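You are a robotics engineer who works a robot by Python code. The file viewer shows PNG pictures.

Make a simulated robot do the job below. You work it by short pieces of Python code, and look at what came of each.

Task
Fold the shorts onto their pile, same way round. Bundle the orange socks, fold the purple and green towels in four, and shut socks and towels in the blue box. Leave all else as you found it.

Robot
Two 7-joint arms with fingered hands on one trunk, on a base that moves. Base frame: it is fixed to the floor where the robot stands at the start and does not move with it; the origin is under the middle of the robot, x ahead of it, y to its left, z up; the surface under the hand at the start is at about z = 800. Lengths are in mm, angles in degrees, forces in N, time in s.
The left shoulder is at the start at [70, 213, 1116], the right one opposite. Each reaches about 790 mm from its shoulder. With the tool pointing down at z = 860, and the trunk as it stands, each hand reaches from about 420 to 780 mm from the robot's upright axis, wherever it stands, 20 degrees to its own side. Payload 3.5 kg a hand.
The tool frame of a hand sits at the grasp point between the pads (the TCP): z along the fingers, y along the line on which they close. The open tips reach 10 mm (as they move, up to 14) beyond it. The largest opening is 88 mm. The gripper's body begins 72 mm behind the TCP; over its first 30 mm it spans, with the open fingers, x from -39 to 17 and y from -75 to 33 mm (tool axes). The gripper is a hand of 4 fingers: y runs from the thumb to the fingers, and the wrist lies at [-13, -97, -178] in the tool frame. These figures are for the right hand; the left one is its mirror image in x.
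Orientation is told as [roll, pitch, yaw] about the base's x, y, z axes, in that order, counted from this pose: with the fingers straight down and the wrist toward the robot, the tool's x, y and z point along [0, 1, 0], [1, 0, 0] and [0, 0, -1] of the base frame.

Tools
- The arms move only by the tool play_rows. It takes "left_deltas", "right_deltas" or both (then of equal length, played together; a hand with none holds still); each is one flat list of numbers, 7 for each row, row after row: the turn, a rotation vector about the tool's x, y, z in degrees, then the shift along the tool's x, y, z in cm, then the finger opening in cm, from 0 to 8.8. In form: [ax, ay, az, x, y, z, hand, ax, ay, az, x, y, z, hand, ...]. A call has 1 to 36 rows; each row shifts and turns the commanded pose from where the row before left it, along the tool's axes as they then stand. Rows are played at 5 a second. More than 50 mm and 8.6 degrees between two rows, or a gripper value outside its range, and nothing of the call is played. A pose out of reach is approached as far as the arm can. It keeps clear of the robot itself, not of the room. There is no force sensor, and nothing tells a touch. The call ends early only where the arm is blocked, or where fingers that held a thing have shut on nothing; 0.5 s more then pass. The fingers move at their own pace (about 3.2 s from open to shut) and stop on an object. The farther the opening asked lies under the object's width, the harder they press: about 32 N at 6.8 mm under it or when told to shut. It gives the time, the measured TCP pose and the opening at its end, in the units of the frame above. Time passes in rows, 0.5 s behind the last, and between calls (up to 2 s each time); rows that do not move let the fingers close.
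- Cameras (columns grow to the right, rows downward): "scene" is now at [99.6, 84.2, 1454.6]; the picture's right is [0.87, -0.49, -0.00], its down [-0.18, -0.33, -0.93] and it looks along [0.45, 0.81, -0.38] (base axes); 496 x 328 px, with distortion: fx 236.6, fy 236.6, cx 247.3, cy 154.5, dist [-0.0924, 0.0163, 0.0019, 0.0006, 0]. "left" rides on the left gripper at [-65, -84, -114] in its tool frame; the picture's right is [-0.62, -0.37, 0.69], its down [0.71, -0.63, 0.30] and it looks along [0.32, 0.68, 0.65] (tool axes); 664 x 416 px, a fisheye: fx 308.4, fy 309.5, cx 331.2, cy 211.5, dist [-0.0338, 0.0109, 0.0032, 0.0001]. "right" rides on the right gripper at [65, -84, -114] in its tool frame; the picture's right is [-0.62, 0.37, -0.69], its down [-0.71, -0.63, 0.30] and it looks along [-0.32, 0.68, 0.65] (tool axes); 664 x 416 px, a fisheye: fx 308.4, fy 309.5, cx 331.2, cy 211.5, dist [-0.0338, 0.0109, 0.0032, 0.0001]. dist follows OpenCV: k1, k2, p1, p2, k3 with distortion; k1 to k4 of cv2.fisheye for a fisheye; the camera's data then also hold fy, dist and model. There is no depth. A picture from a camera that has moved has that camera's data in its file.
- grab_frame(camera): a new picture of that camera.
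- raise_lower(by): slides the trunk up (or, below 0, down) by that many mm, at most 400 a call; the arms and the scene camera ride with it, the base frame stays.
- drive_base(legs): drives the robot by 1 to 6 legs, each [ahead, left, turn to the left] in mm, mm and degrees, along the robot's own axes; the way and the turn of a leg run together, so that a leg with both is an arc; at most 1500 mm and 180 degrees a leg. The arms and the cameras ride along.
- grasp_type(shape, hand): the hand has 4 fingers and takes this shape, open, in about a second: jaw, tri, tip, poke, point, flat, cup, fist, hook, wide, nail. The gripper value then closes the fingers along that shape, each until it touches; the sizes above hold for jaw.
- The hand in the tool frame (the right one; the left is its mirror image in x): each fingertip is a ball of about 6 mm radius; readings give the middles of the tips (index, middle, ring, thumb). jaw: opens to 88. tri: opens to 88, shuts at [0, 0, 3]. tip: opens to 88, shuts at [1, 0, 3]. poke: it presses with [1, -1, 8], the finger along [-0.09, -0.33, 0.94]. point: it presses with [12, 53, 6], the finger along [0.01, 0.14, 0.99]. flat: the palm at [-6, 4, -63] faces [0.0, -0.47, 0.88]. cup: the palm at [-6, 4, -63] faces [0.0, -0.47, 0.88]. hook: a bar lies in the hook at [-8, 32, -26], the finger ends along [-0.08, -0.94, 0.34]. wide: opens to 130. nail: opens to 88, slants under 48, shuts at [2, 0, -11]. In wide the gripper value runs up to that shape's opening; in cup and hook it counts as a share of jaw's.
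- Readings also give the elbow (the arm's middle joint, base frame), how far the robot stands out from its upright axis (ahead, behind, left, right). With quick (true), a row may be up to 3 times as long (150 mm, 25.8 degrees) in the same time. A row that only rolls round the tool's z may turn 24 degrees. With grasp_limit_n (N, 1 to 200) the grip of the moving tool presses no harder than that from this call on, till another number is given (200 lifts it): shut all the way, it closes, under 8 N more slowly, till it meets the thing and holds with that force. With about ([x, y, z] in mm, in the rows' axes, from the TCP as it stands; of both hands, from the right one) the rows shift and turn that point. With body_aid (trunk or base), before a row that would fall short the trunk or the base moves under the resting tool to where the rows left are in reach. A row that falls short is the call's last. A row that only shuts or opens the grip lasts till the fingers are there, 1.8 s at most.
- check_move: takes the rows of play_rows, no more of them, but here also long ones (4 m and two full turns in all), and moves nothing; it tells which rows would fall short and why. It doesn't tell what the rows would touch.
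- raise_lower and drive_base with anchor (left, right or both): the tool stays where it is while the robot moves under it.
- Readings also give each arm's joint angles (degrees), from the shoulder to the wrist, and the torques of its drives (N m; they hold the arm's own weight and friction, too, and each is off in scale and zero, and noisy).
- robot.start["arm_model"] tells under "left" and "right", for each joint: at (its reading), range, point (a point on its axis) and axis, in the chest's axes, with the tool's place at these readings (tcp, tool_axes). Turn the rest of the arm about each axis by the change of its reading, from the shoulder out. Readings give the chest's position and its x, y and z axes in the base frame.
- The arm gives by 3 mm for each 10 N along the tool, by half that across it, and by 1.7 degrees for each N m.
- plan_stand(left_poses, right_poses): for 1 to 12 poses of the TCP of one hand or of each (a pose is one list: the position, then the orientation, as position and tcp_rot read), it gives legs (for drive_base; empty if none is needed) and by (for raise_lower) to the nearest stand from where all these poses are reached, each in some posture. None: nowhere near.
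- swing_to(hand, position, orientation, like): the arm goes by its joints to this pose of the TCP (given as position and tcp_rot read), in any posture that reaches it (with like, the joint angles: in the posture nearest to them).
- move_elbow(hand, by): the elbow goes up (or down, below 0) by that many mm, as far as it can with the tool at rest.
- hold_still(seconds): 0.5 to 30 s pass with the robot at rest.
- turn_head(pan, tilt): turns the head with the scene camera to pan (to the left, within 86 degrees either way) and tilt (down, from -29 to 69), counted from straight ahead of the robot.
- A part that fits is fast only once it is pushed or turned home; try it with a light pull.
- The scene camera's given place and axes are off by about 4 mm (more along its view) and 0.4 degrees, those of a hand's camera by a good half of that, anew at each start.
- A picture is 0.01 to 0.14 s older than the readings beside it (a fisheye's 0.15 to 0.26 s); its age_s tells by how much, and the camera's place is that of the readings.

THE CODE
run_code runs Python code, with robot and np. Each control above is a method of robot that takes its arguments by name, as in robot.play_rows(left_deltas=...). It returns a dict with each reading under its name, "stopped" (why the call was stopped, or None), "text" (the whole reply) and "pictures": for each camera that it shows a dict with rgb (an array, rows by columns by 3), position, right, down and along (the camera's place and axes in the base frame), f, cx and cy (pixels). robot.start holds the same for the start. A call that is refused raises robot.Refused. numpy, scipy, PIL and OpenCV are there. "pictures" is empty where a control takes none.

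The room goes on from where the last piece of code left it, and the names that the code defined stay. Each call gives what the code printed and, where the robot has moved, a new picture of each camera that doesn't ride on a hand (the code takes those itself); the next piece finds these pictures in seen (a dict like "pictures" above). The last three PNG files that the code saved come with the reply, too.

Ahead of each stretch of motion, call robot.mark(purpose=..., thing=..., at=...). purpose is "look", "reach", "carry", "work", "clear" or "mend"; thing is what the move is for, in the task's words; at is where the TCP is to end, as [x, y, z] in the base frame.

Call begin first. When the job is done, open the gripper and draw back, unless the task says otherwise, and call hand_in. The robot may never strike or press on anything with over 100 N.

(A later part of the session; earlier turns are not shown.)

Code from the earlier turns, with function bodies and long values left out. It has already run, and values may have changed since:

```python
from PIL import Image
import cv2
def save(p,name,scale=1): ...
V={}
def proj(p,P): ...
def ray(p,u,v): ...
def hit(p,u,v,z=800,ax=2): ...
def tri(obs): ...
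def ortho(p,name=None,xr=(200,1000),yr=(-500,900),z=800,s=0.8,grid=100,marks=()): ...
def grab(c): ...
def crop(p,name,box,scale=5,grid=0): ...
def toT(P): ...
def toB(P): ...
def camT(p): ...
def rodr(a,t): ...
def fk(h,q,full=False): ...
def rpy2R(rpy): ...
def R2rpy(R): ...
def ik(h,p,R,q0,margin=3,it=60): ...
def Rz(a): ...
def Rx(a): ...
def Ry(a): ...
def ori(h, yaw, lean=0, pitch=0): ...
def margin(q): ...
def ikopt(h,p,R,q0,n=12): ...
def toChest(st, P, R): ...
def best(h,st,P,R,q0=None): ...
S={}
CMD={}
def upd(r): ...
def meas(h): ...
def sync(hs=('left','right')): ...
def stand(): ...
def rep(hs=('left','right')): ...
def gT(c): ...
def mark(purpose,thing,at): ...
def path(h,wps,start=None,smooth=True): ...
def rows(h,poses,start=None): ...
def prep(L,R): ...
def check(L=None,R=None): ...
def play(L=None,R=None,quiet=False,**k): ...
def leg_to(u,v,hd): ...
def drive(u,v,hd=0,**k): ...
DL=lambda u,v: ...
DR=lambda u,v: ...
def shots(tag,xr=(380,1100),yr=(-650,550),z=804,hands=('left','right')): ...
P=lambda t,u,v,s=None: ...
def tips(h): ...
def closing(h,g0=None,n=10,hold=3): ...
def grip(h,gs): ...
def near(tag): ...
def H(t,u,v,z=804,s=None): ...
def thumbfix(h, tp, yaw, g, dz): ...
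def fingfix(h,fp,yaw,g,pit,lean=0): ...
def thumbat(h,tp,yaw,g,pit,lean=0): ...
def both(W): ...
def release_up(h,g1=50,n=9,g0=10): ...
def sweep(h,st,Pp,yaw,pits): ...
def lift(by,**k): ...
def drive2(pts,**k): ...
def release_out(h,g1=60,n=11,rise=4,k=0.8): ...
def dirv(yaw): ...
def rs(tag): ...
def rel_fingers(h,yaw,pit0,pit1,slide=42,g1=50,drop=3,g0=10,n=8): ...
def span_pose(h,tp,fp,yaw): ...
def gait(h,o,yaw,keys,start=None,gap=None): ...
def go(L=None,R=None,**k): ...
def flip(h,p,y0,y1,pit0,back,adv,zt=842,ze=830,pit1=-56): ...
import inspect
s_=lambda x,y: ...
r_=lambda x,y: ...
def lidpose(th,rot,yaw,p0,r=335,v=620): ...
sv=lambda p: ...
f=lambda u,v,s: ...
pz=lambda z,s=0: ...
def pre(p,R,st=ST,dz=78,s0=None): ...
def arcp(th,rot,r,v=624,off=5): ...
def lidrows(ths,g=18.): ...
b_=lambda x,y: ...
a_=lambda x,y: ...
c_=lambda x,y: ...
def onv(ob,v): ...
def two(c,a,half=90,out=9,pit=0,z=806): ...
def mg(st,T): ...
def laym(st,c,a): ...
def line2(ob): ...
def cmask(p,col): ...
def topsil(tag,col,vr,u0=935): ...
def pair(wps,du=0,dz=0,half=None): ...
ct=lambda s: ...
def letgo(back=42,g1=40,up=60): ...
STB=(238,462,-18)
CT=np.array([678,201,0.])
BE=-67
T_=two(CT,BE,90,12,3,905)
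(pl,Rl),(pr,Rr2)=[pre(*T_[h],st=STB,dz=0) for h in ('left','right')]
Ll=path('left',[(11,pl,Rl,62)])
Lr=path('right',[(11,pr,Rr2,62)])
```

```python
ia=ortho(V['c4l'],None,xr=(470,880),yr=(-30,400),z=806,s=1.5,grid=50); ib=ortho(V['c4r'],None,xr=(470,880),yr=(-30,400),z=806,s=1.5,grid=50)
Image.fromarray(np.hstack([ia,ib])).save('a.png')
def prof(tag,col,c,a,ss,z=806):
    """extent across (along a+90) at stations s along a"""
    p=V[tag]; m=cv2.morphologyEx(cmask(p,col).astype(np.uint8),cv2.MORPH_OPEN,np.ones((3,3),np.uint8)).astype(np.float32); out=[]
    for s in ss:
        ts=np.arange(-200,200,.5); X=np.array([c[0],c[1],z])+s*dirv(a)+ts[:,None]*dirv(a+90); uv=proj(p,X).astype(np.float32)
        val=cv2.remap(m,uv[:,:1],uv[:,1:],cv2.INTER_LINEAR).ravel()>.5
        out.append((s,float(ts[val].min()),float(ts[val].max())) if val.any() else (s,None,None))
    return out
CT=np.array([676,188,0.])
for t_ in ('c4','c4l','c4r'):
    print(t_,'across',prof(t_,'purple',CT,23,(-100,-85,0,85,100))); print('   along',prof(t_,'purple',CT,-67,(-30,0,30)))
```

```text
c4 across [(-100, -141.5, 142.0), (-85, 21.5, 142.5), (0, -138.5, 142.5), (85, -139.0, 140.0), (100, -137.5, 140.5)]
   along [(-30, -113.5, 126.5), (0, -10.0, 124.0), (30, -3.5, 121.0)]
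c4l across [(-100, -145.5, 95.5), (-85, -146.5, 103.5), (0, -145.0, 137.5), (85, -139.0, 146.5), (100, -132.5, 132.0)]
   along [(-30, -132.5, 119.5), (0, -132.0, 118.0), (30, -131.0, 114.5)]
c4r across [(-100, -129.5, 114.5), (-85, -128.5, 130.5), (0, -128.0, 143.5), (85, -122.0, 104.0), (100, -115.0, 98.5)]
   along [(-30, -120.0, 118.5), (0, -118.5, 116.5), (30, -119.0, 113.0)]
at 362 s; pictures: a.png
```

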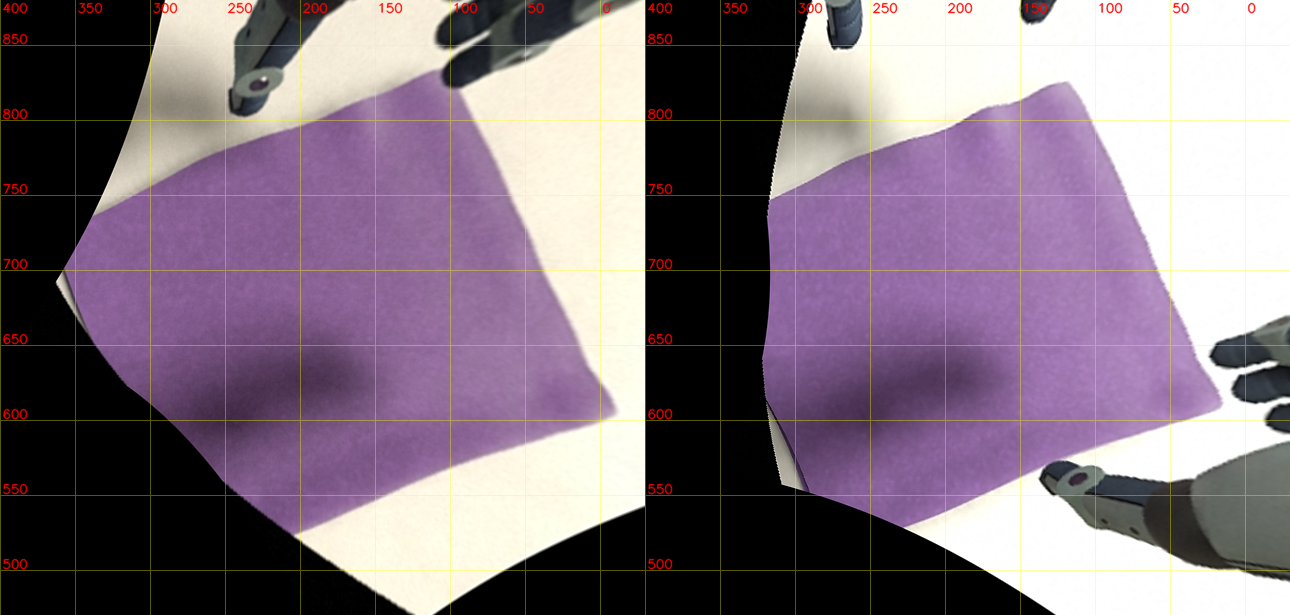

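```python
AL=23.
PL=CT+85*dirv(AL)+3*dirv(AL+90); PR=CT-86*dirv(AL)+7*dirv(AL+90)
RL=ori('left',BE-9,0,1.8); RR=ori('right',BE+9,0,1.8)
dl=meas('left')[0]-CMD['left'][0]; dr=meas('right')[0]-CMD['right'][0]
at=lambda p,z,d:np.array([p[0],p[1],z])-d
go(path('left',[(4,at(PL,828,dl),RL,57),(3,at(PL,807,dl),None,57)]),path('right',[(4,at(PR,828,dr),RR,57),(3,at(PR,806,dr),None,57)]))
near('c5'); print(np.round(tips('left')),np.round(tips('right')))
```

```text
t 364.1 stopped None stand [ 244.2  455.9  -19.3 1274.7]
  left [753.1 222.4 814.2] dev [-0.8  1.   3.9] ang 0.3 grip 56.9 q [83, -14, 9, 50, -16, -4, -41]
  right [594.3 161.  812.7] dev [ 1.8  2.1 10.1] ang 0.4 grip 55.3 q [32, 33, 95, 102, -44, 92, -107]
[[756. 188. 812.]
 [770. 191. 812.]
 [783. 193. 815.]
 [745. 258. 812.]] [[617. 134. 811.]
 [605. 126. 811.]
 [593. 119. 813.]
 [575. 190. 809.]]
at 364 s; pictures: scene, a.png, b.png
```

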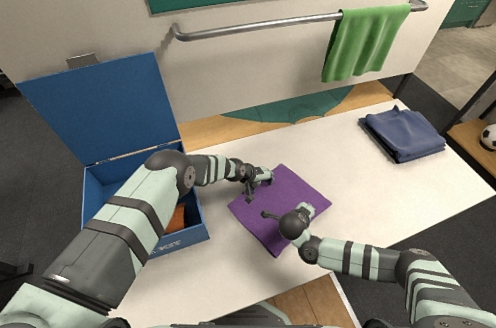

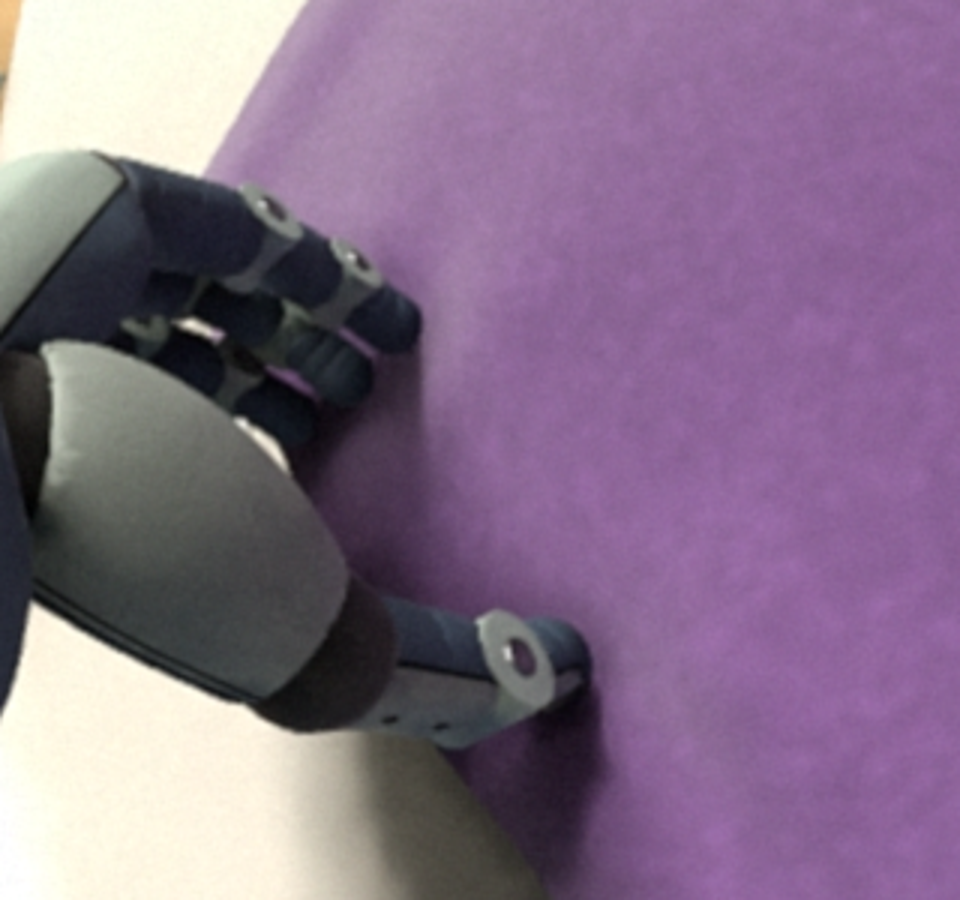

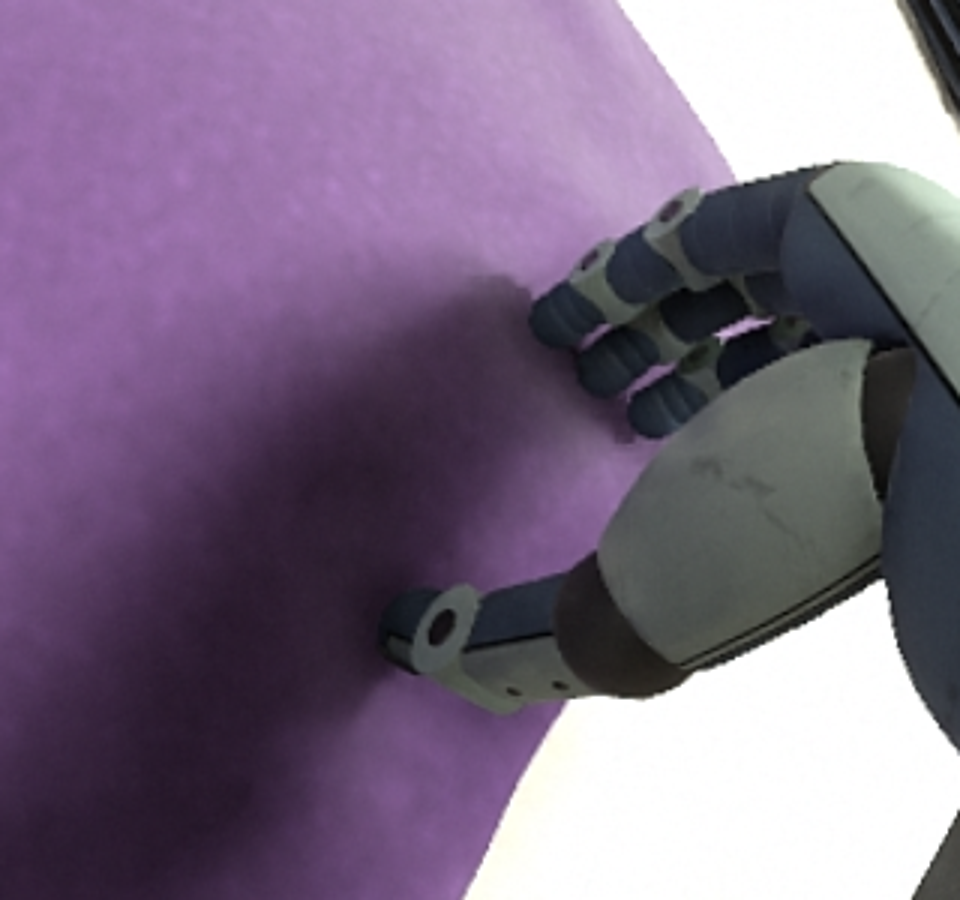

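```python
RR=ori('right',BE+9,0,0.7)
gs=[52,46,40,34,28,22,16,0,0,0,0]
pl=CMD['left'][0]+[0,0,2]; pr=CMD['right'][0]+[0,0,2]
go([(pl,RL,float(g_)) for g_ in gs],[(pr,RR,float(g_)) for g_ in gs],grasp_limit_n=12)
shots('c6'); print(np.round(tips('left')),np.round(tips('right')))
```

```text
t 366.8 stopped None stand [ 244.2  455.9  -19.3 1274.4]
  left [752.4 221.4 814.4] dev [-1.6  0.   2.1] ang 0.4 grip 16.4 q [83, -14, 9, 51, -17, -4, -41]
  right [596.  160.7 812.3] dev [3.5 1.7 7.7] ang 0.7 grip 17.8 q [31, 33, 97, 102, -44, 91, -108]
[[751. 207. 812.]
 [764. 211. 811.]
 [778. 217. 814.]
 [749. 231. 813.]] [[607. 151. 810.]
 [595. 142. 810.]
 [582. 138. 812.]
 [592. 169. 811.]]
at 367 s; pictures: scene, a.png, b.png, c.png
```

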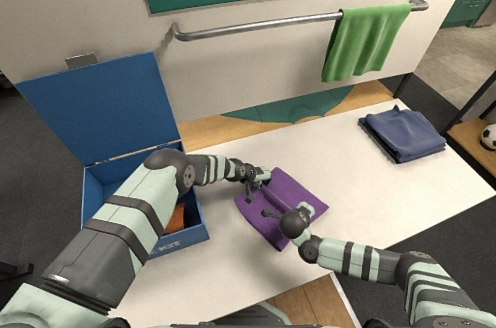

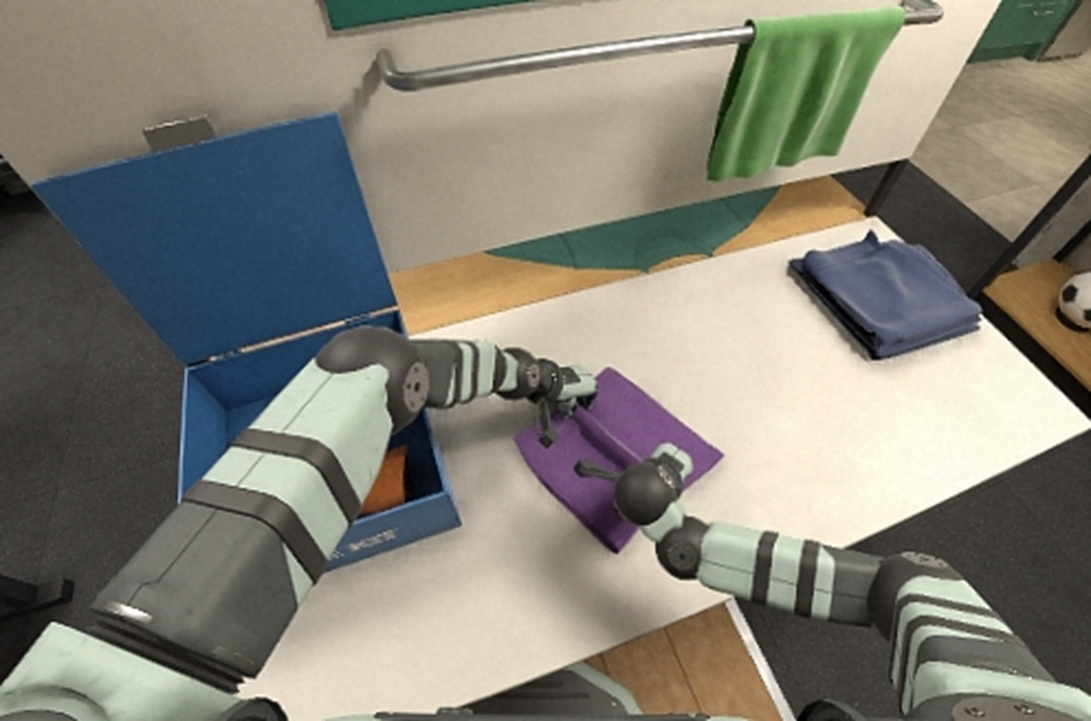

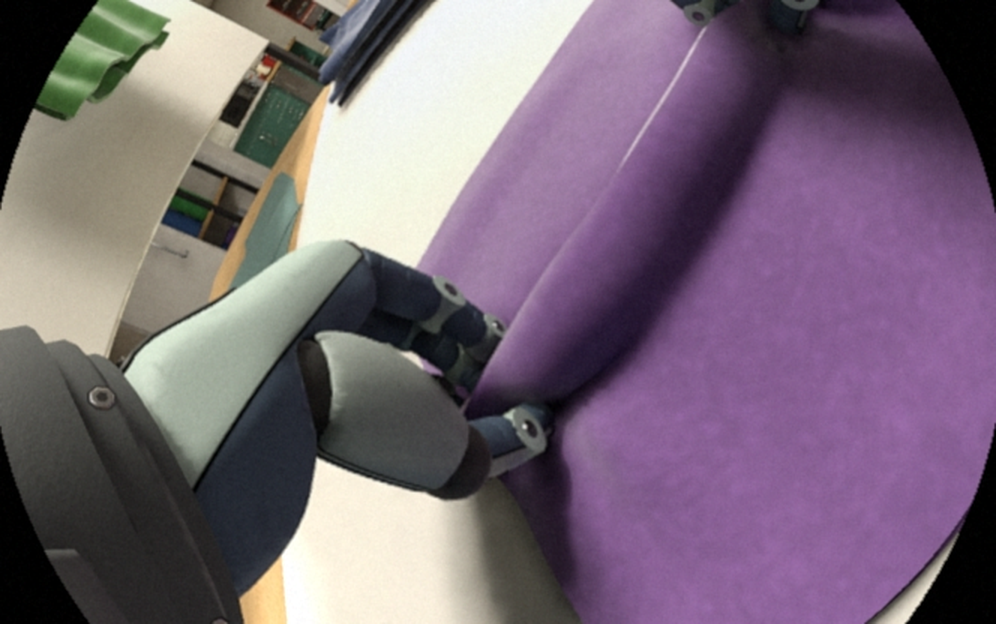

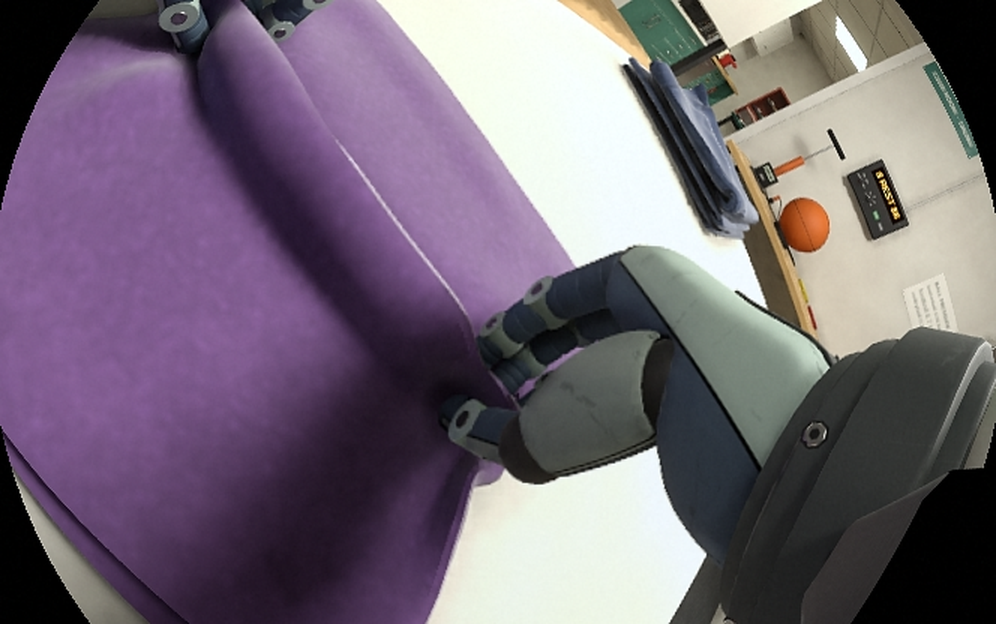

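```python
mark('work','purple towel',[CT[0],CT[1],1090])
pl=CMD['left'][0].copy(); pr=CMD['right'][0].copy(); e=dirv(AL)
up=lambda p,z,d:np.array([p[0],p[1],z])+d*e
go(path('left',[(3,up(pl,840,0),None,None),(6,up(pl,975,1),ori('left',BE-9,0,8),None)]),path('right',[(3,up(pr,833,0),None,None),(6,up(pr,968,-1),ori('right',BE+9,0,8),None)]))
shots('c7')
```

```text
right hand would fall short: row 9 (row 9: joint 6 at its end (1 is at the shoulder); short by 5.0 mm and 1.0 degrees; another posture of the arm reaches the last pose; with body_aid the robot looks for a place from which the rows are in reach)
left fingertips at the last pose, as now bent (base frame): [[599.0, 500.0, 971.0], [610.0, 510.0, 971.0], [619.0, 520.0, 973.0], [588.0, 521.0, 970.0]]
right fingertips at the last pose, as now bent (base frame): [[488.0, 386.0, 970.0], [481.0, 373.0, 971.0], [470.0, 364.0, 973.0], [467.0, 396.0, 969.0]]
Traceback (most recent call last):
  File "code141", line 4, in <module>
    go(path('left',[(3,up(pl,840,0),None,None),(6,up(pl,975,1),ori('left',BE-9,0,8),None)]),path('right',[(3,up(pr,833,0),None,None),(6,up(pr,968,-1),ori('right',BE+9,0,8),None)]))
    ~~^^^^^^^^^^^^^^^^^^^^^^^^^^^^^^^^^^^^^^^^^^^^^^^^^^^^^^^^^^^^^^^^^^^^^^^^^^^^^^^^^^^^^^^^^^^^^^^^^^^^^^^^^^^^^^^^^^^^^^^^^^^^^^^^^^^^^^^^^^^^^^^^^^^^^^^^^^^^^^^^^^^^^^^^^^^^^^
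  File "code79", line 20, in go
    if 'fall short' in r['text'] or 'every row' not in r['text']: print(r['text'][:700]); raise RuntimeError('out of reach')
                                                                                          ^^^^^^^^^^^^^^^^^^^^^^^^^^^^^^^^^^
RuntimeError: out of reach
at 367 s; pictures: scene
```

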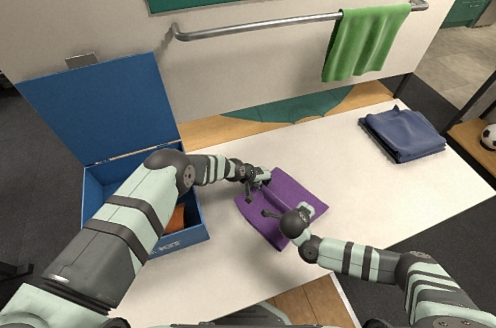

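```python
CM=(pl+dl+pr+dr)/2; hf=np.linalg.norm((pl+dl-pr-dr)[:2])/2; be=np.degrees(np.arctan2(*(pl+dl-pr-dr)[[1,0]]))-90; print(CM,hf,be)
OFF={'left':-dl,'right':-dr}
Ll,Lr=pair([(3,CM[:2],be,838,2,hf),(4,CM[:2],be,915,2,hf+1),(4,CM[:2]+[25,5],be+12,1000,4,hf+1.5)])
go(Ll,Lr)
shots('c7')
```

```text
[673.6 192.4 808.5] 85.5233886138757 -68.34000778089971
t 369.5 stopped None stand [ 244.2  455.9  -19.3 1274.2]
  left [ 768.5  243.8 1000.4] dev [-3.3  0.8 -2.9] ang 0.4 grip 9.5 q [121, -10, 14, 88, -14, 3, -29]
  right [ 625.8  148.9 1000.9] dev [1.2 1.6 4.3] ang 0.3 grip 14.2 q [49, 40, 104, 125, -44, 112, -127]
at 371 s; pictures: scene, a.png, b.png, c.png
```

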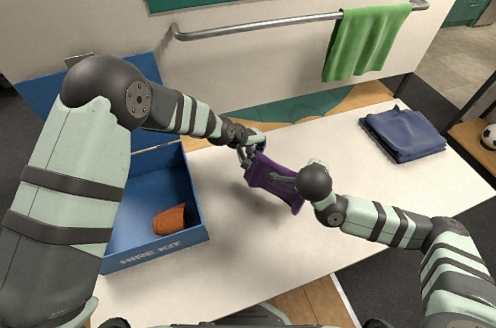

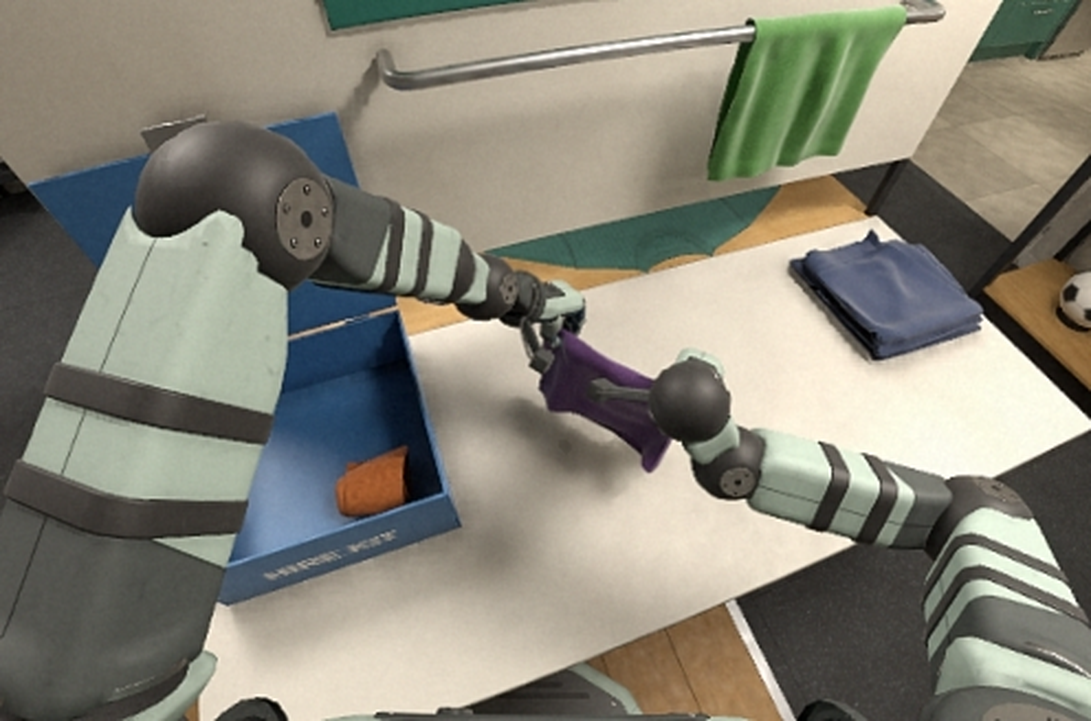

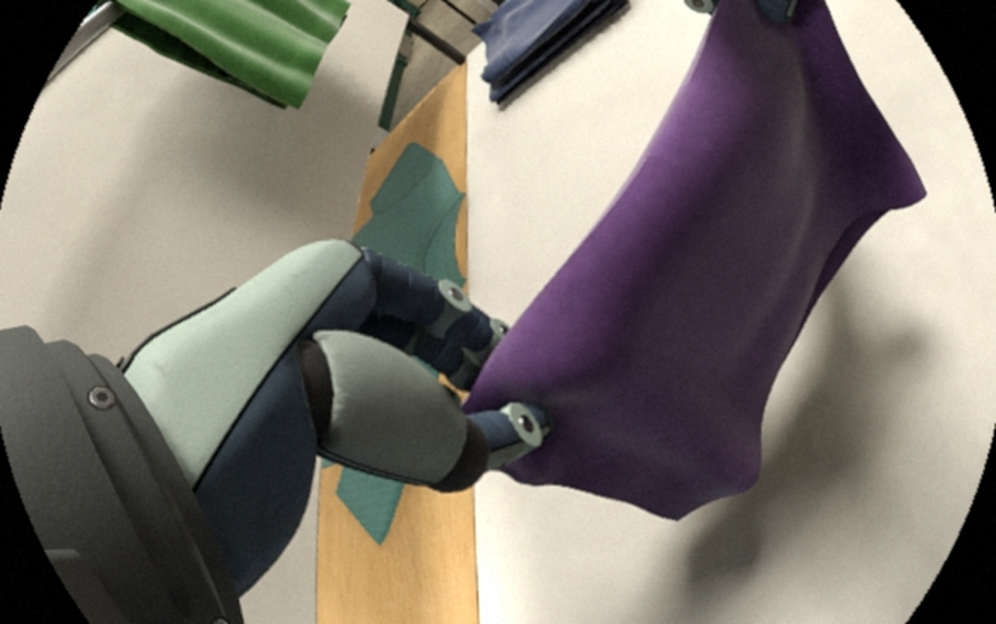

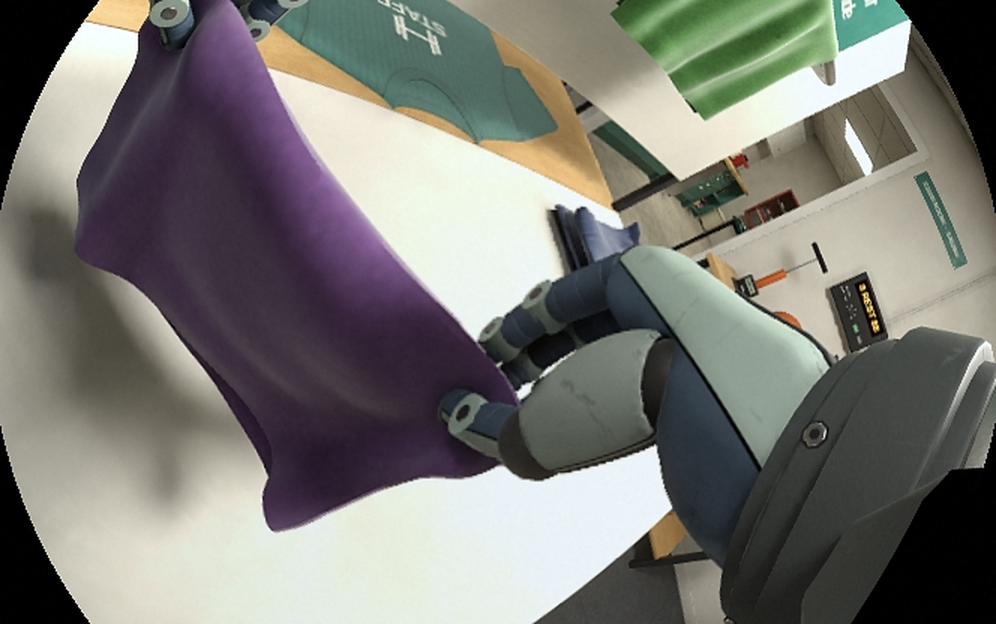

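```python
A='c7'
print(tri([P(A+'l',678,520),P(A+'r',77,180)]),tri([P(A+'l',757,485),P(A+'r',75,253),P(A,550,410)]),tri([P(A+'l',926,195),P(A+'r',272,530),P(A,650,471)]))
def bright(p,name,box,scale,gam=.6):
    q=dict(p); q['rgb']=(255*(p['rgb']/255.)**gam); crop(q,name,box,scale)
bright(V[A],'a.png',(225,135,325,225),9); bright(V[A+'l'],'b.png',(280,100,630,370),3); bright(V[A+'r'],'c.png',(30,0,360,370),2.5)
print(S['left_fingertips'],S['right_fingertips'])
```

```text
(array([763.5, 285.2, 894.5]), [2.3, 2.3]) (array([719.5, 279.8, 910. ]), [1.0, 5.3, 5.8]) (array([592.7, 189.4, 905. ]), [0.9, 5.4, 4.9])
[[-5.2, 11.0, 3.4], [9.4, 10.9, 2.6], [22.9, 5.8, 0.7], [1.3, -6.8, 0.8]] [[5.2, 11.9, 3.5], [-9.2, 12.8, 2.9], [-22.4, 9.0, 0.2], [1.9, -7.5, 1.5]]
at 371 s; pictures: a.png, b.png, c.png
```

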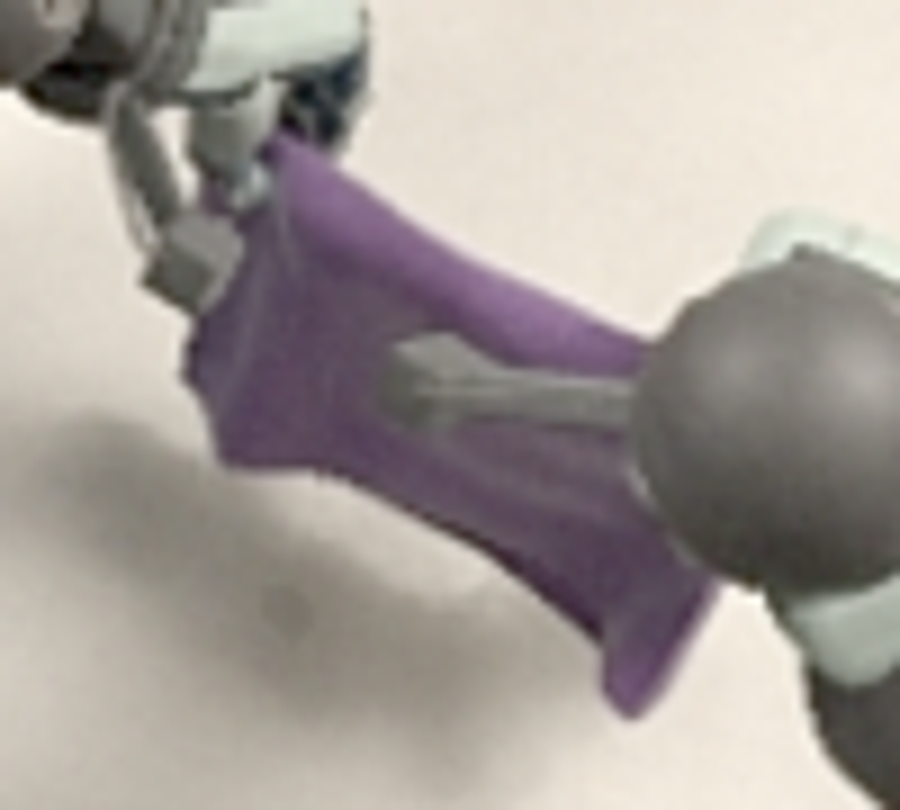

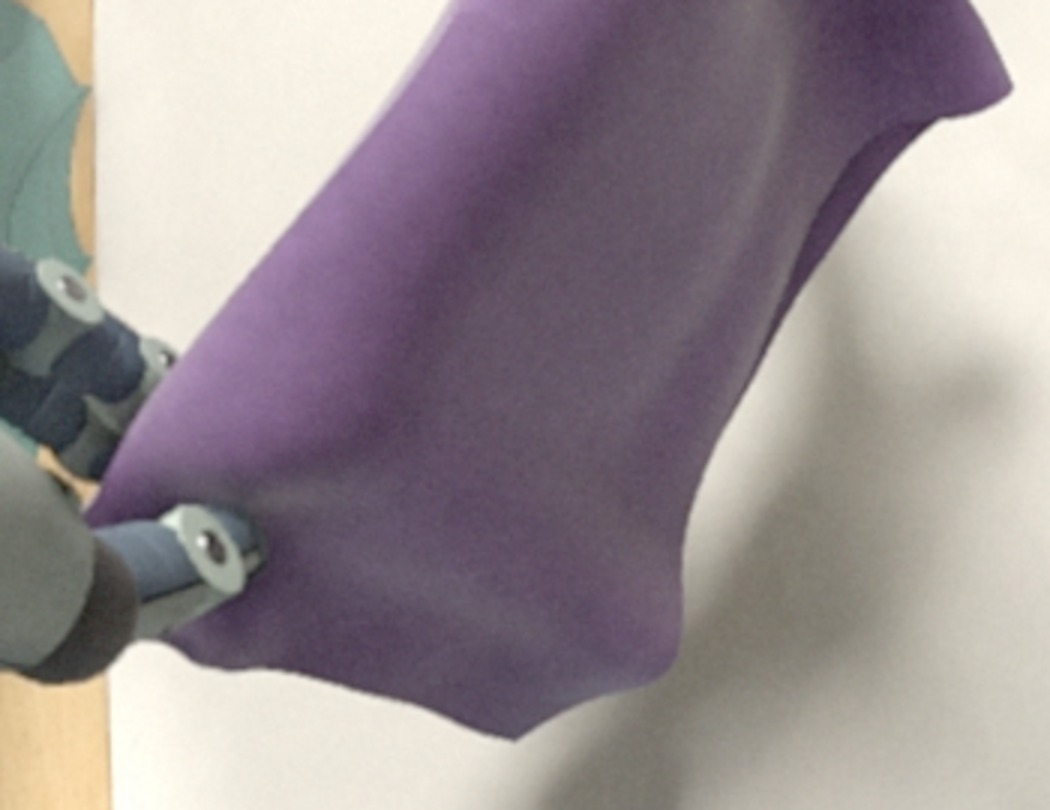

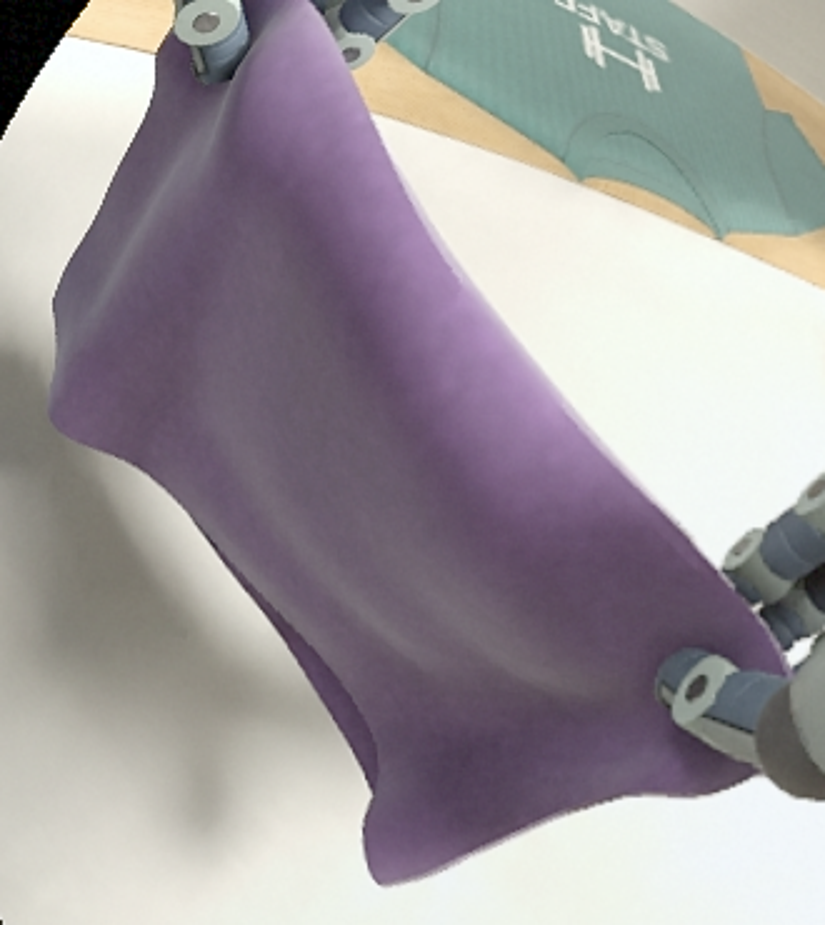

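```python
STX=(240,628,1.7); s0=stand()
mark('carry','purple towel',[805,632,822])
cb,_=pre([845,632,0],np.eye(3),st=STX,dz=0); print(cb)
Ll,Lr=pair([(5,(CM[:2]+[25,5]+cb[:2])/2,(be+12+s0[2])/2,1070,17,hf+2),(5,cb[:2],s0[2],1090,30,hf+2)])
go(Ll,Lr)
drive(*STX)
shots('c8')
```

```text
[810.5 242.8   0. ]
right hand would fall short: row 9, 10 (row 9: joint 3, 7 at its end (1 is at the shoulder); short by 16.0 mm and 5.0 degrees; another posture of the arm reaches the last pose; with body_aid the robot looks for a place from which the rows are in reach)
left fingertips at the last pose, as now bent (base frame): [[641.0, 635.0, 1093.0], [642.0, 650.0, 1093.0], [638.0, 665.0, 1092.0], [624.0, 643.0, 1085.0]]
right fingertips at the last pose, as now bent (base frame): [[656.0, 475.0, 1093.0], [660.0, 462.0, 1094.0], [659.0, 447.0, 1094.0], [640.0, 468.0, 1085.0]]
Traceback (most recent call last):
  File "code144", line 5, in <module>
    go(Ll,Lr)
    ~~^^^^^^^
  File "code79", line 20, in go
    if 'fall short' in r['text'] or 'every row' not in r['text']: print(r['text'][:700]); raise RuntimeError('out of reach')
                                                                                          ^^^^^^^^^^^^^^^^^^^^^^^^^^^^^^^^^^
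RuntimeError: out of reach
at 371 s; pictures: scene
```

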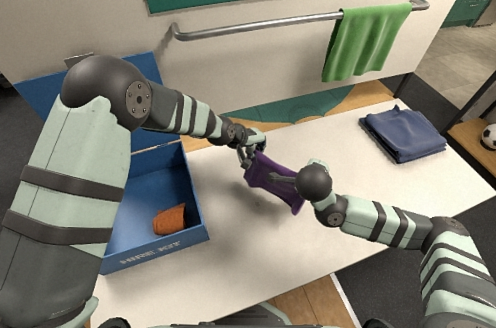

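```python
am=robot.start['arm_model']['right']
print(np.round(am['range']).tolist()); print(np.round(am['axis'],2).tolist()); print(np.round(am['point']).tolist(), np.round(am['at']).tolist())
print('elbow',toT(S['right_elbow']),toT(S['left_elbow']))
st=stand(); q_=np.array(S['right_joint angles'])
print(best('right',st,*meas('right'),q0=q_)); 
for s in ([120,20,20,80,20,-20,0],[120,20,50,80,50,0,-30],[110,40,-10,80,-20,0,60]): print(best('right',st,*meas('right'),q0=s))
for i,(p_,R_,g_) in enumerate(Lr):
    m_,q_=best('right',st,p_,R_,q0=q_); print(i,round(m_),np.round(q_))
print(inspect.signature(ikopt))
```

```text
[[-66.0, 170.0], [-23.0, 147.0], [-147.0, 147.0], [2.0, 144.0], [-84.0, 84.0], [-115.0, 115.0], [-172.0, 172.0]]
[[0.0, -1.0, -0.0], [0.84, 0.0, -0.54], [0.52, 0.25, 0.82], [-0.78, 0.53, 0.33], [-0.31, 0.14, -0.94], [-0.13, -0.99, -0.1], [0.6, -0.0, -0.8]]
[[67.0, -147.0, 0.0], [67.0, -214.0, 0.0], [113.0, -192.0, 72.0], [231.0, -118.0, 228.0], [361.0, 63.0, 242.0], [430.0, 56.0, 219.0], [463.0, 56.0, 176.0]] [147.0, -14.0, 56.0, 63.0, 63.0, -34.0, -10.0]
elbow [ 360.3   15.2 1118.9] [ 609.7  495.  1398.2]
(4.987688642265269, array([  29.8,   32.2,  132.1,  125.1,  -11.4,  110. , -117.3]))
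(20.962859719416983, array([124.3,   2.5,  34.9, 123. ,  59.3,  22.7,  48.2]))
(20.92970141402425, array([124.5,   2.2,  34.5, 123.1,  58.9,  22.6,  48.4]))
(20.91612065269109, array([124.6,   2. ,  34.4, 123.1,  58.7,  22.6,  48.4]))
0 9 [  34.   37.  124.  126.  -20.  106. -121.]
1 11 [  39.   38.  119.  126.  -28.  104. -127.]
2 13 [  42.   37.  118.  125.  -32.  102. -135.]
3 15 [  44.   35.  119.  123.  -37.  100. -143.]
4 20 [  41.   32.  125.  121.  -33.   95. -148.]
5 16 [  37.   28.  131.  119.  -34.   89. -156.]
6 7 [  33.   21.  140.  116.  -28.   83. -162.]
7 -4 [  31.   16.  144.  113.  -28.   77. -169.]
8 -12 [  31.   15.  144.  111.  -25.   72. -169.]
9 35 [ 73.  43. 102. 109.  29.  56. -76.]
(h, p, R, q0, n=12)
at 371 s; pictures: none, as the robot has not moved
```

```python
def selfm(h,st,P_,R_,q,n=40,step=7):
    p,Rc=toChest(st,P_,R_); q,e=ik(h,p,Rc,np.array(q,float)); Np=None; out=[]
    for k in range(n):
        pp,RR_,pts,axs=fk(h,q,True); out.append((round(pts[3][2]+st[3]),np.round(q).astype(int).tolist()))
        J=np.vstack([np.cross(axs,pp-pts).T,200*axs.T]); N=np.linalg.svd(J)[2][-1]
        if Np is None: N=N*np.sign(-N[2])
        elif N@Np<0: N=-N
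        Np=N; q,e=ik(h,p,Rc,q+N*step)
        if e>1: break
    return out
q_=np.array(S['right_joint angles'])
for o_ in selfm('right',st,*meas('right'),q_,n=36,step=9)[::3]: print(o_)
print()
for o_ in selfm('right',st,*Lr[4][:2],[41,32,125,121,-33,95,-148],n=36,step=9)[::3]: print(o_)
```

```text
(1116, [48, 39, 105, 124, -44, 112, -127])
(1116, [49, 39, 104, 124, -44, 112, -127])
(1116, [49, 39, 104, 124, -44, 112, -127])
(1116, [49, 39, 104, 124, -44, 112, -127])
(1116, [49, 39, 104, 124, -44, 112, -127])
(1116, [49, 39, 104, 124, -44, 112, -127])
(1116, [49, 39, 104, 124, -44, 112, -127])
(1116, [49, 39, 104, 124, -44, 112, -127])
(1116, [49, 39, 104, 124, -44, 112, -127])
(1116, [49, 39, 104, 124, -44, 112, -127])
(1116, [49, 39, 104, 124, -44, 112, -127])
(1116, [49, 39, 104, 124, -44, 112, -127])

(1086, [41, 32, 125, 121, -33, 95, -148])
(1112, [49, 34, 113, 120, -53, 97, -158])
(1143, [59, 34, 99, 118, -73, 99, -166])
(1159, [64, 33, 92, 117, -81, 101, -169])
(1159, [64, 33, 92, 117, -81, 101, -169])
(1159, [64, 33, 92, 117, -81, 101, -169])
(1159, [64, 33, 92, 117, -81, 101, -169])
(1159, [64, 33, 92, 117, -81, 101, -169])
(1159, [64, 33, 92, 117, -81, 101, -169])
(1159, [64, 33, 92, 117, -81, 101, -169])
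(1159, [64, 33, 92, 117, -81, 101, -169])
(1159, [64, 33, 92, 117, -81, 101, -169])
at 371 s; pictures: none, as the robot has not moved
```

```python
for i,q0_ in ((5,[37,28,131,119,-34,89,-156]),(6,[33,21,140,116,-28,83,-162]),(7,[31,16,144,113,-28,77,-169])):
    print('row',i)
    for o_ in selfm('right',st,*Lr[i][:2],q0_,n=45,step=9)[::4]: print('  ',o_)
```

```text
row 5
   (1070, [37, 28, 131, 119, -34, 89, -156])
   (1087, [43, 29, 121, 117, -55, 91, -169])
   (1087, [43, 29, 121, 117, -55, 91, -169])
   (1087, [43, 29, 121, 117, -55, 91, -169])
   (1087, [43, 29, 121, 117, -55, 91, -169])
   (1087, [43, 29, 121, 117, -55, 91, -169])
   (1087, [43, 29, 121, 117, -55, 91, -169])
   (1087, [43, 29, 121, 117, -55, 91, -169])
   (1087, [43, 29, 121, 117, -55, 91, -169])
   (1087, [43, 29, 121, 117, -55, 91, -169])
   (1087, [43, 29, 121, 117, -55, 91, -169])
   (1087, [43, 29, 121, 117, -55, 91, -169])
row 6
   (1049, [33, 21, 140, 116, -28, 83, -162])
   (1050, [33, 20, 138, 115, -37, 83, -169])
   (1050, [33, 20, 138, 115, -37, 83, -169])
   (1050, [33, 20, 138, 115, -37, 83, -169])
   (1050, [33, 20, 138, 115, -37, 83, -169])
   (1050, [33, 20, 138, 115, -37, 83, -169])
   (1050, [33, 20, 138, 115, -37, 83, -169])
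   (1050, [33, 20, 138, 115, -37, 83, -169])
   (1050, [33, 20, 138, 115, -37, 83, -169])
   (1050, [33, 20, 138, 115, -37, 83, -169])
   (1050, [33, 20, 138, 115, -37, 83, -169])
   (1050, [33, 20, 138, 115, -37, 83, -169])
row 7
   (1040, [31, 16, 144, 113, -28, 77, -169])
at 371 s; pictures: none, as the robot has not moved
```

```python
def feas(L=None,R=None):
    r=robot.check_move(**{h+'_deltas':[float(x) for x in rows(h,ps)[:36].ravel()] for h,ps in prep(L,R)[0].items()}); t_=r['text']
    return 'ok' if 'every row' in t_ else t_[:95]
def sim(h,poses,st=None,q=None):
    st=st or stand(); q=np.array(S[h+'_joint angles'] if q is None else q,float); out=[]
    for p_,R_,g_ in poses:
        p,Rc=toChest(st,p_,R_); q,e=ikopt(h,p,Rc,q,2); out.append((round(margin(q)) if e<1 else -99,np.round(q).astype(int).tolist()))
    return out
c0=CM[:2]+[25,5]; b0=be+12; hd0=s0[2]
rel=lambda x,y:(np.array([s0[0],s0[1],0])+Rz(hd0)@[x,y,0])[:2]
print('now rel',Rz(-hd0)@[c0[0]-s0[0],c0[1]-s0[1],0])
tail=[(4,rel(640,0),hd0,920,33,hf+2),(4,rel(560,0),hd0,825,14,hf+2)]
opts={
'pitch first':[(4,rel(530,-95),b0+5,975,30,hf+2),(5,rel(610,-20),hd0,1000,32,hf+2),(3,rel(605,0),hd0,1090,32,hf+2)],
'out first':[(4,rel(620,-60),b0+5,975,15,hf+2),(5,rel(650,-10),hd0,1000,32,hf+2),(3,rel(630,0),hd0,1090,32,hf+2)],
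'dip':[(4,rel(560,-80),b0+15,945,18,hf+2),(4,rel(630,-10),hd0,960,32,hf+2),(4,rel(620,0),hd0,1090,32,hf+2)],
'dip2':[(4,rel(520,-100),b0+20,935,22,hf+2),(5,rel(640,-10),hd0,945,34,hf+2),(4,rel(630,0),hd0,1090,32,hf+2)],
'left':[(5,rel(560,20),b0+10,990,20,hf+2),(4,rel(620,20),hd0,1020,32,hf+2),(3,rel(610,0),hd0,1090,32,hf+2)],
}
for k,w in opts.items():
    Ll,Lr=pair(w+tail); print(k,feas(Ll,Lr)); s_3=sim('right',Lr); print('    ',min(m for m,q in s_3),s_3[3],s_3[7],s_3[11],s_3[-1])
```

```text
now rel [514.2 -93.8   0. ]
pitch first ok
     9 (13, [73, 40, 67, 122, 1, 102, -60]) (40, [87, 36, 58, 104, -7, 62, -71]) (34, [97, 38, 69, 110, 23, 55, -56]) (50, [67, 27, 65, 83, 1, 46, -72])
out first ok
     8 (26, [45, 28, 115, 100, -19, 89, -117]) (53, [65, 34, 93, 91, 1, 54, -92]) (41, [96, 36, 70, 103, 20, 51, -59]) (50, [68, 27, 63, 83, 2, 46, -70])
dip ok
     11 (32, [43, 43, 105, 112, -16, 78, -108]) (53, [75, 34, 67, 91, -14, 48, -86]) (38, [98, 36, 68, 106, 21, 53, -56]) (50, [67, 27, 64, 83, 1, 46, -71])
dip2 ok
     13 (25, [72, 49, 58, 119, -30, 74, -93]) (54, [77, 31, 59, 89, -16, 52, -79]) (42, [94, 36, 68, 102, 13, 52, -64]) (50, [67, 27, 64, 83, 1, 46, -72])
left ok
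     7 (13, [50, 27, 103, 113, -4, 102, -94]) (44, [72, 32, 85, 100, 7, 66, -79]) (36, [97, 38, 70, 108, 22, 55, -57]) (50, [68, 27, 62, 83, 2, 46, -70])
at 371 s; pictures: scene
```

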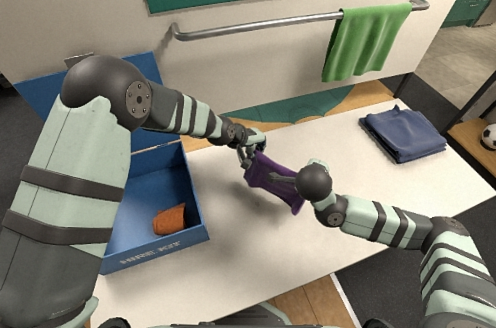

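```python
w=[(4,rel(610,-62),b0+6,1000,15,hf+2),(5,rel(630,-10),hd0,1025,31,hf+2),(3,rel(605,0),hd0,1090,32,hf+2)]
Ll,Lr=pair(w+tail); ok_=feas(Ll,Lr); print(ok_)
if ok_!='ok': w=opts['out first'][:2]+[w[2]]
Ll,Lr=pair(w); go(Ll,Lr)
drive(*STX)
shots('c8')
```

```text
ok
t 373.9 stopped None stand [ 244.2  455.9  -19.3 1274.1]
  left [ 842.6  338.  1091.1] dev [-2.4  2.  -2.2] ang 0.4 grip 9.5 q [128, 8, 26, 111, 16, 49, -10]
  right [ 785.7  175.  1090.1] dev [1.  3.6 3.5] ang 0.2 grip 14.0 q [41, 30, 137, 111, 14, 64, -119]
t 376.3 stopped None stand [ 237.4  631.9    2.  1274.2]
  left [ 843.9  737.7 1090.2] dev [-2.4  2.  -2.2] ang 0.0 grip 9.5 q [128, 7, 26, 111, 15, 49, -10]
  right [ 849.3  565.2 1090.2] dev [1.  3.6 3.5] ang 0.0 grip 14.0 q [41, 30, 137, 111, 15, 64, -119]
at 378 s; pictures: scene, a.png, b.png, c.png
```

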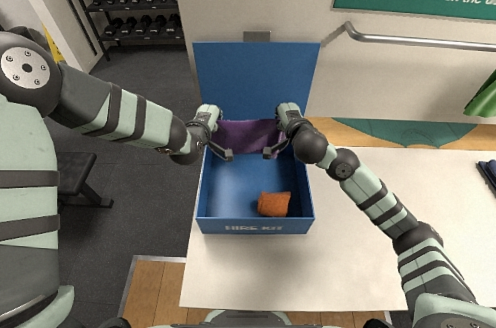

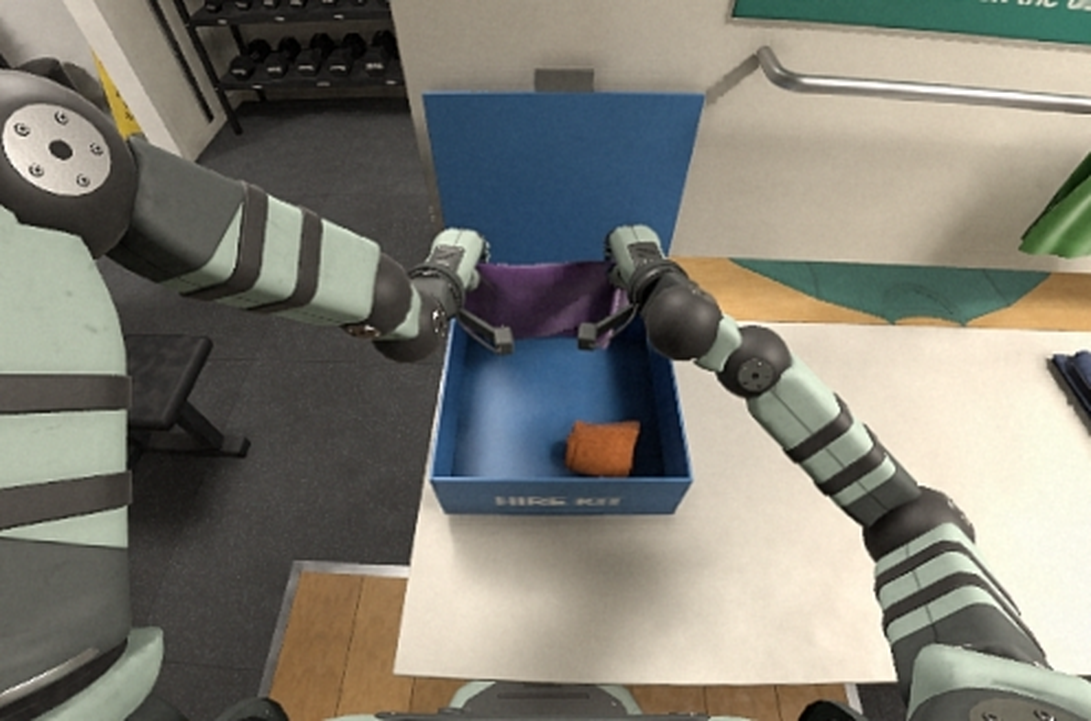

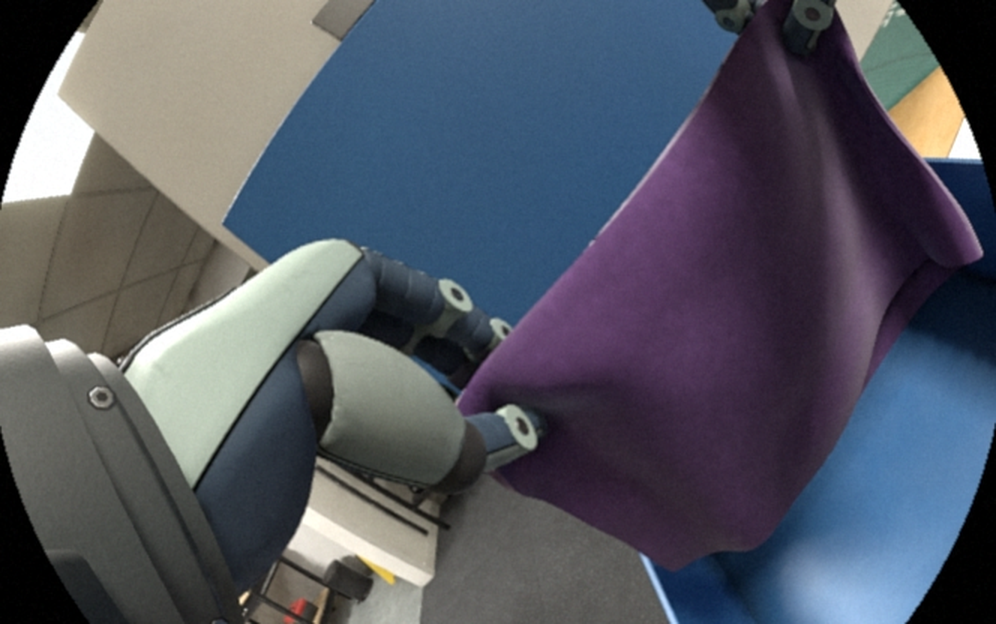

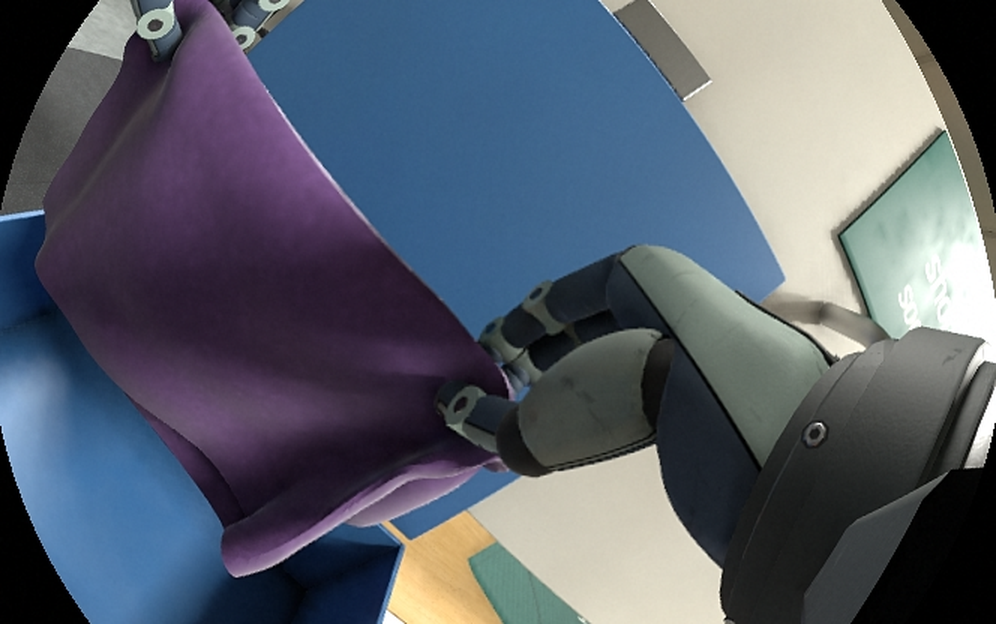

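```python
A='c8'
print('RB',tri([P(A+'l',982,255),P(A+'r',232,572),P(A,606,347)]),'LB',tri([P(A+'l',672,571),P(A+'r',44,205)]),'wave',tri([P(A+'l',752,549),P(A+'r',37,268)]))
print('box rim FL,FR',H(A,431,477,930),H(A,692,480,930),'BR',H(A,672,293,930),tri([P(A+'r',404,543),P(A+'l',985,160)]),H(A+'r',404,543,930))
print('socks',H(A,568,445,830),H(A,640,421,815),H(A,600,422,815),H(A,600,476,820))
print('elbows',toT(S['left_elbow']),toT(S['right_elbow']))
for o_ in selfm('right',stand(),*meas('right'),S['right_joint angles'],n=30,step=9)[::4]: print('  ',o_)
```

```text
RB (array([809.9, 568.9, 984.7]), [1.6, 4.8, 6.0]) LB (array([841.4, 762.7, 974.8]), [0.7, 0.7]) wave (array([821. , 725.7, 974.3]), [0.1, 0.1])
box rim FL,FR [638.1 792.9 930. ] [643.8 454.2 930. ] BR [974.1 441.4 930. ] (array([ 798.6,  560.7, 1047.2]), [17.1, 17.1]) [963.2 473.3 930. ]
socks [739.7 612.  830. ] [793.6 493.5 815. ] [790.  559.3 815. ] [694.  562.8 820. ]
elbows [ 549.7  882.  1437. ] [ 512.3  296.3 1090.2]
   (1092, [42, 30, 137, 109, 14, 63, -120])
   (1154, [58, 38, 118, 108, 21, 61, -96])
   (1222, [77, 41, 96, 108, 24, 58, -75])
   (1292, [96, 38, 72, 108, 24, 54, -57])
   (1363, [113, 28, 50, 108, 22, 51, -37])
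   (1423, [125, 12, 29, 109, 16, 48, -17])
   (1449, [132, -8, 12, 109, 8, 46, 5])
   (1444, [133, -20, 3, 109, 4, 45, 16])
at 378 s; pictures: none, as the robot has not moved
```

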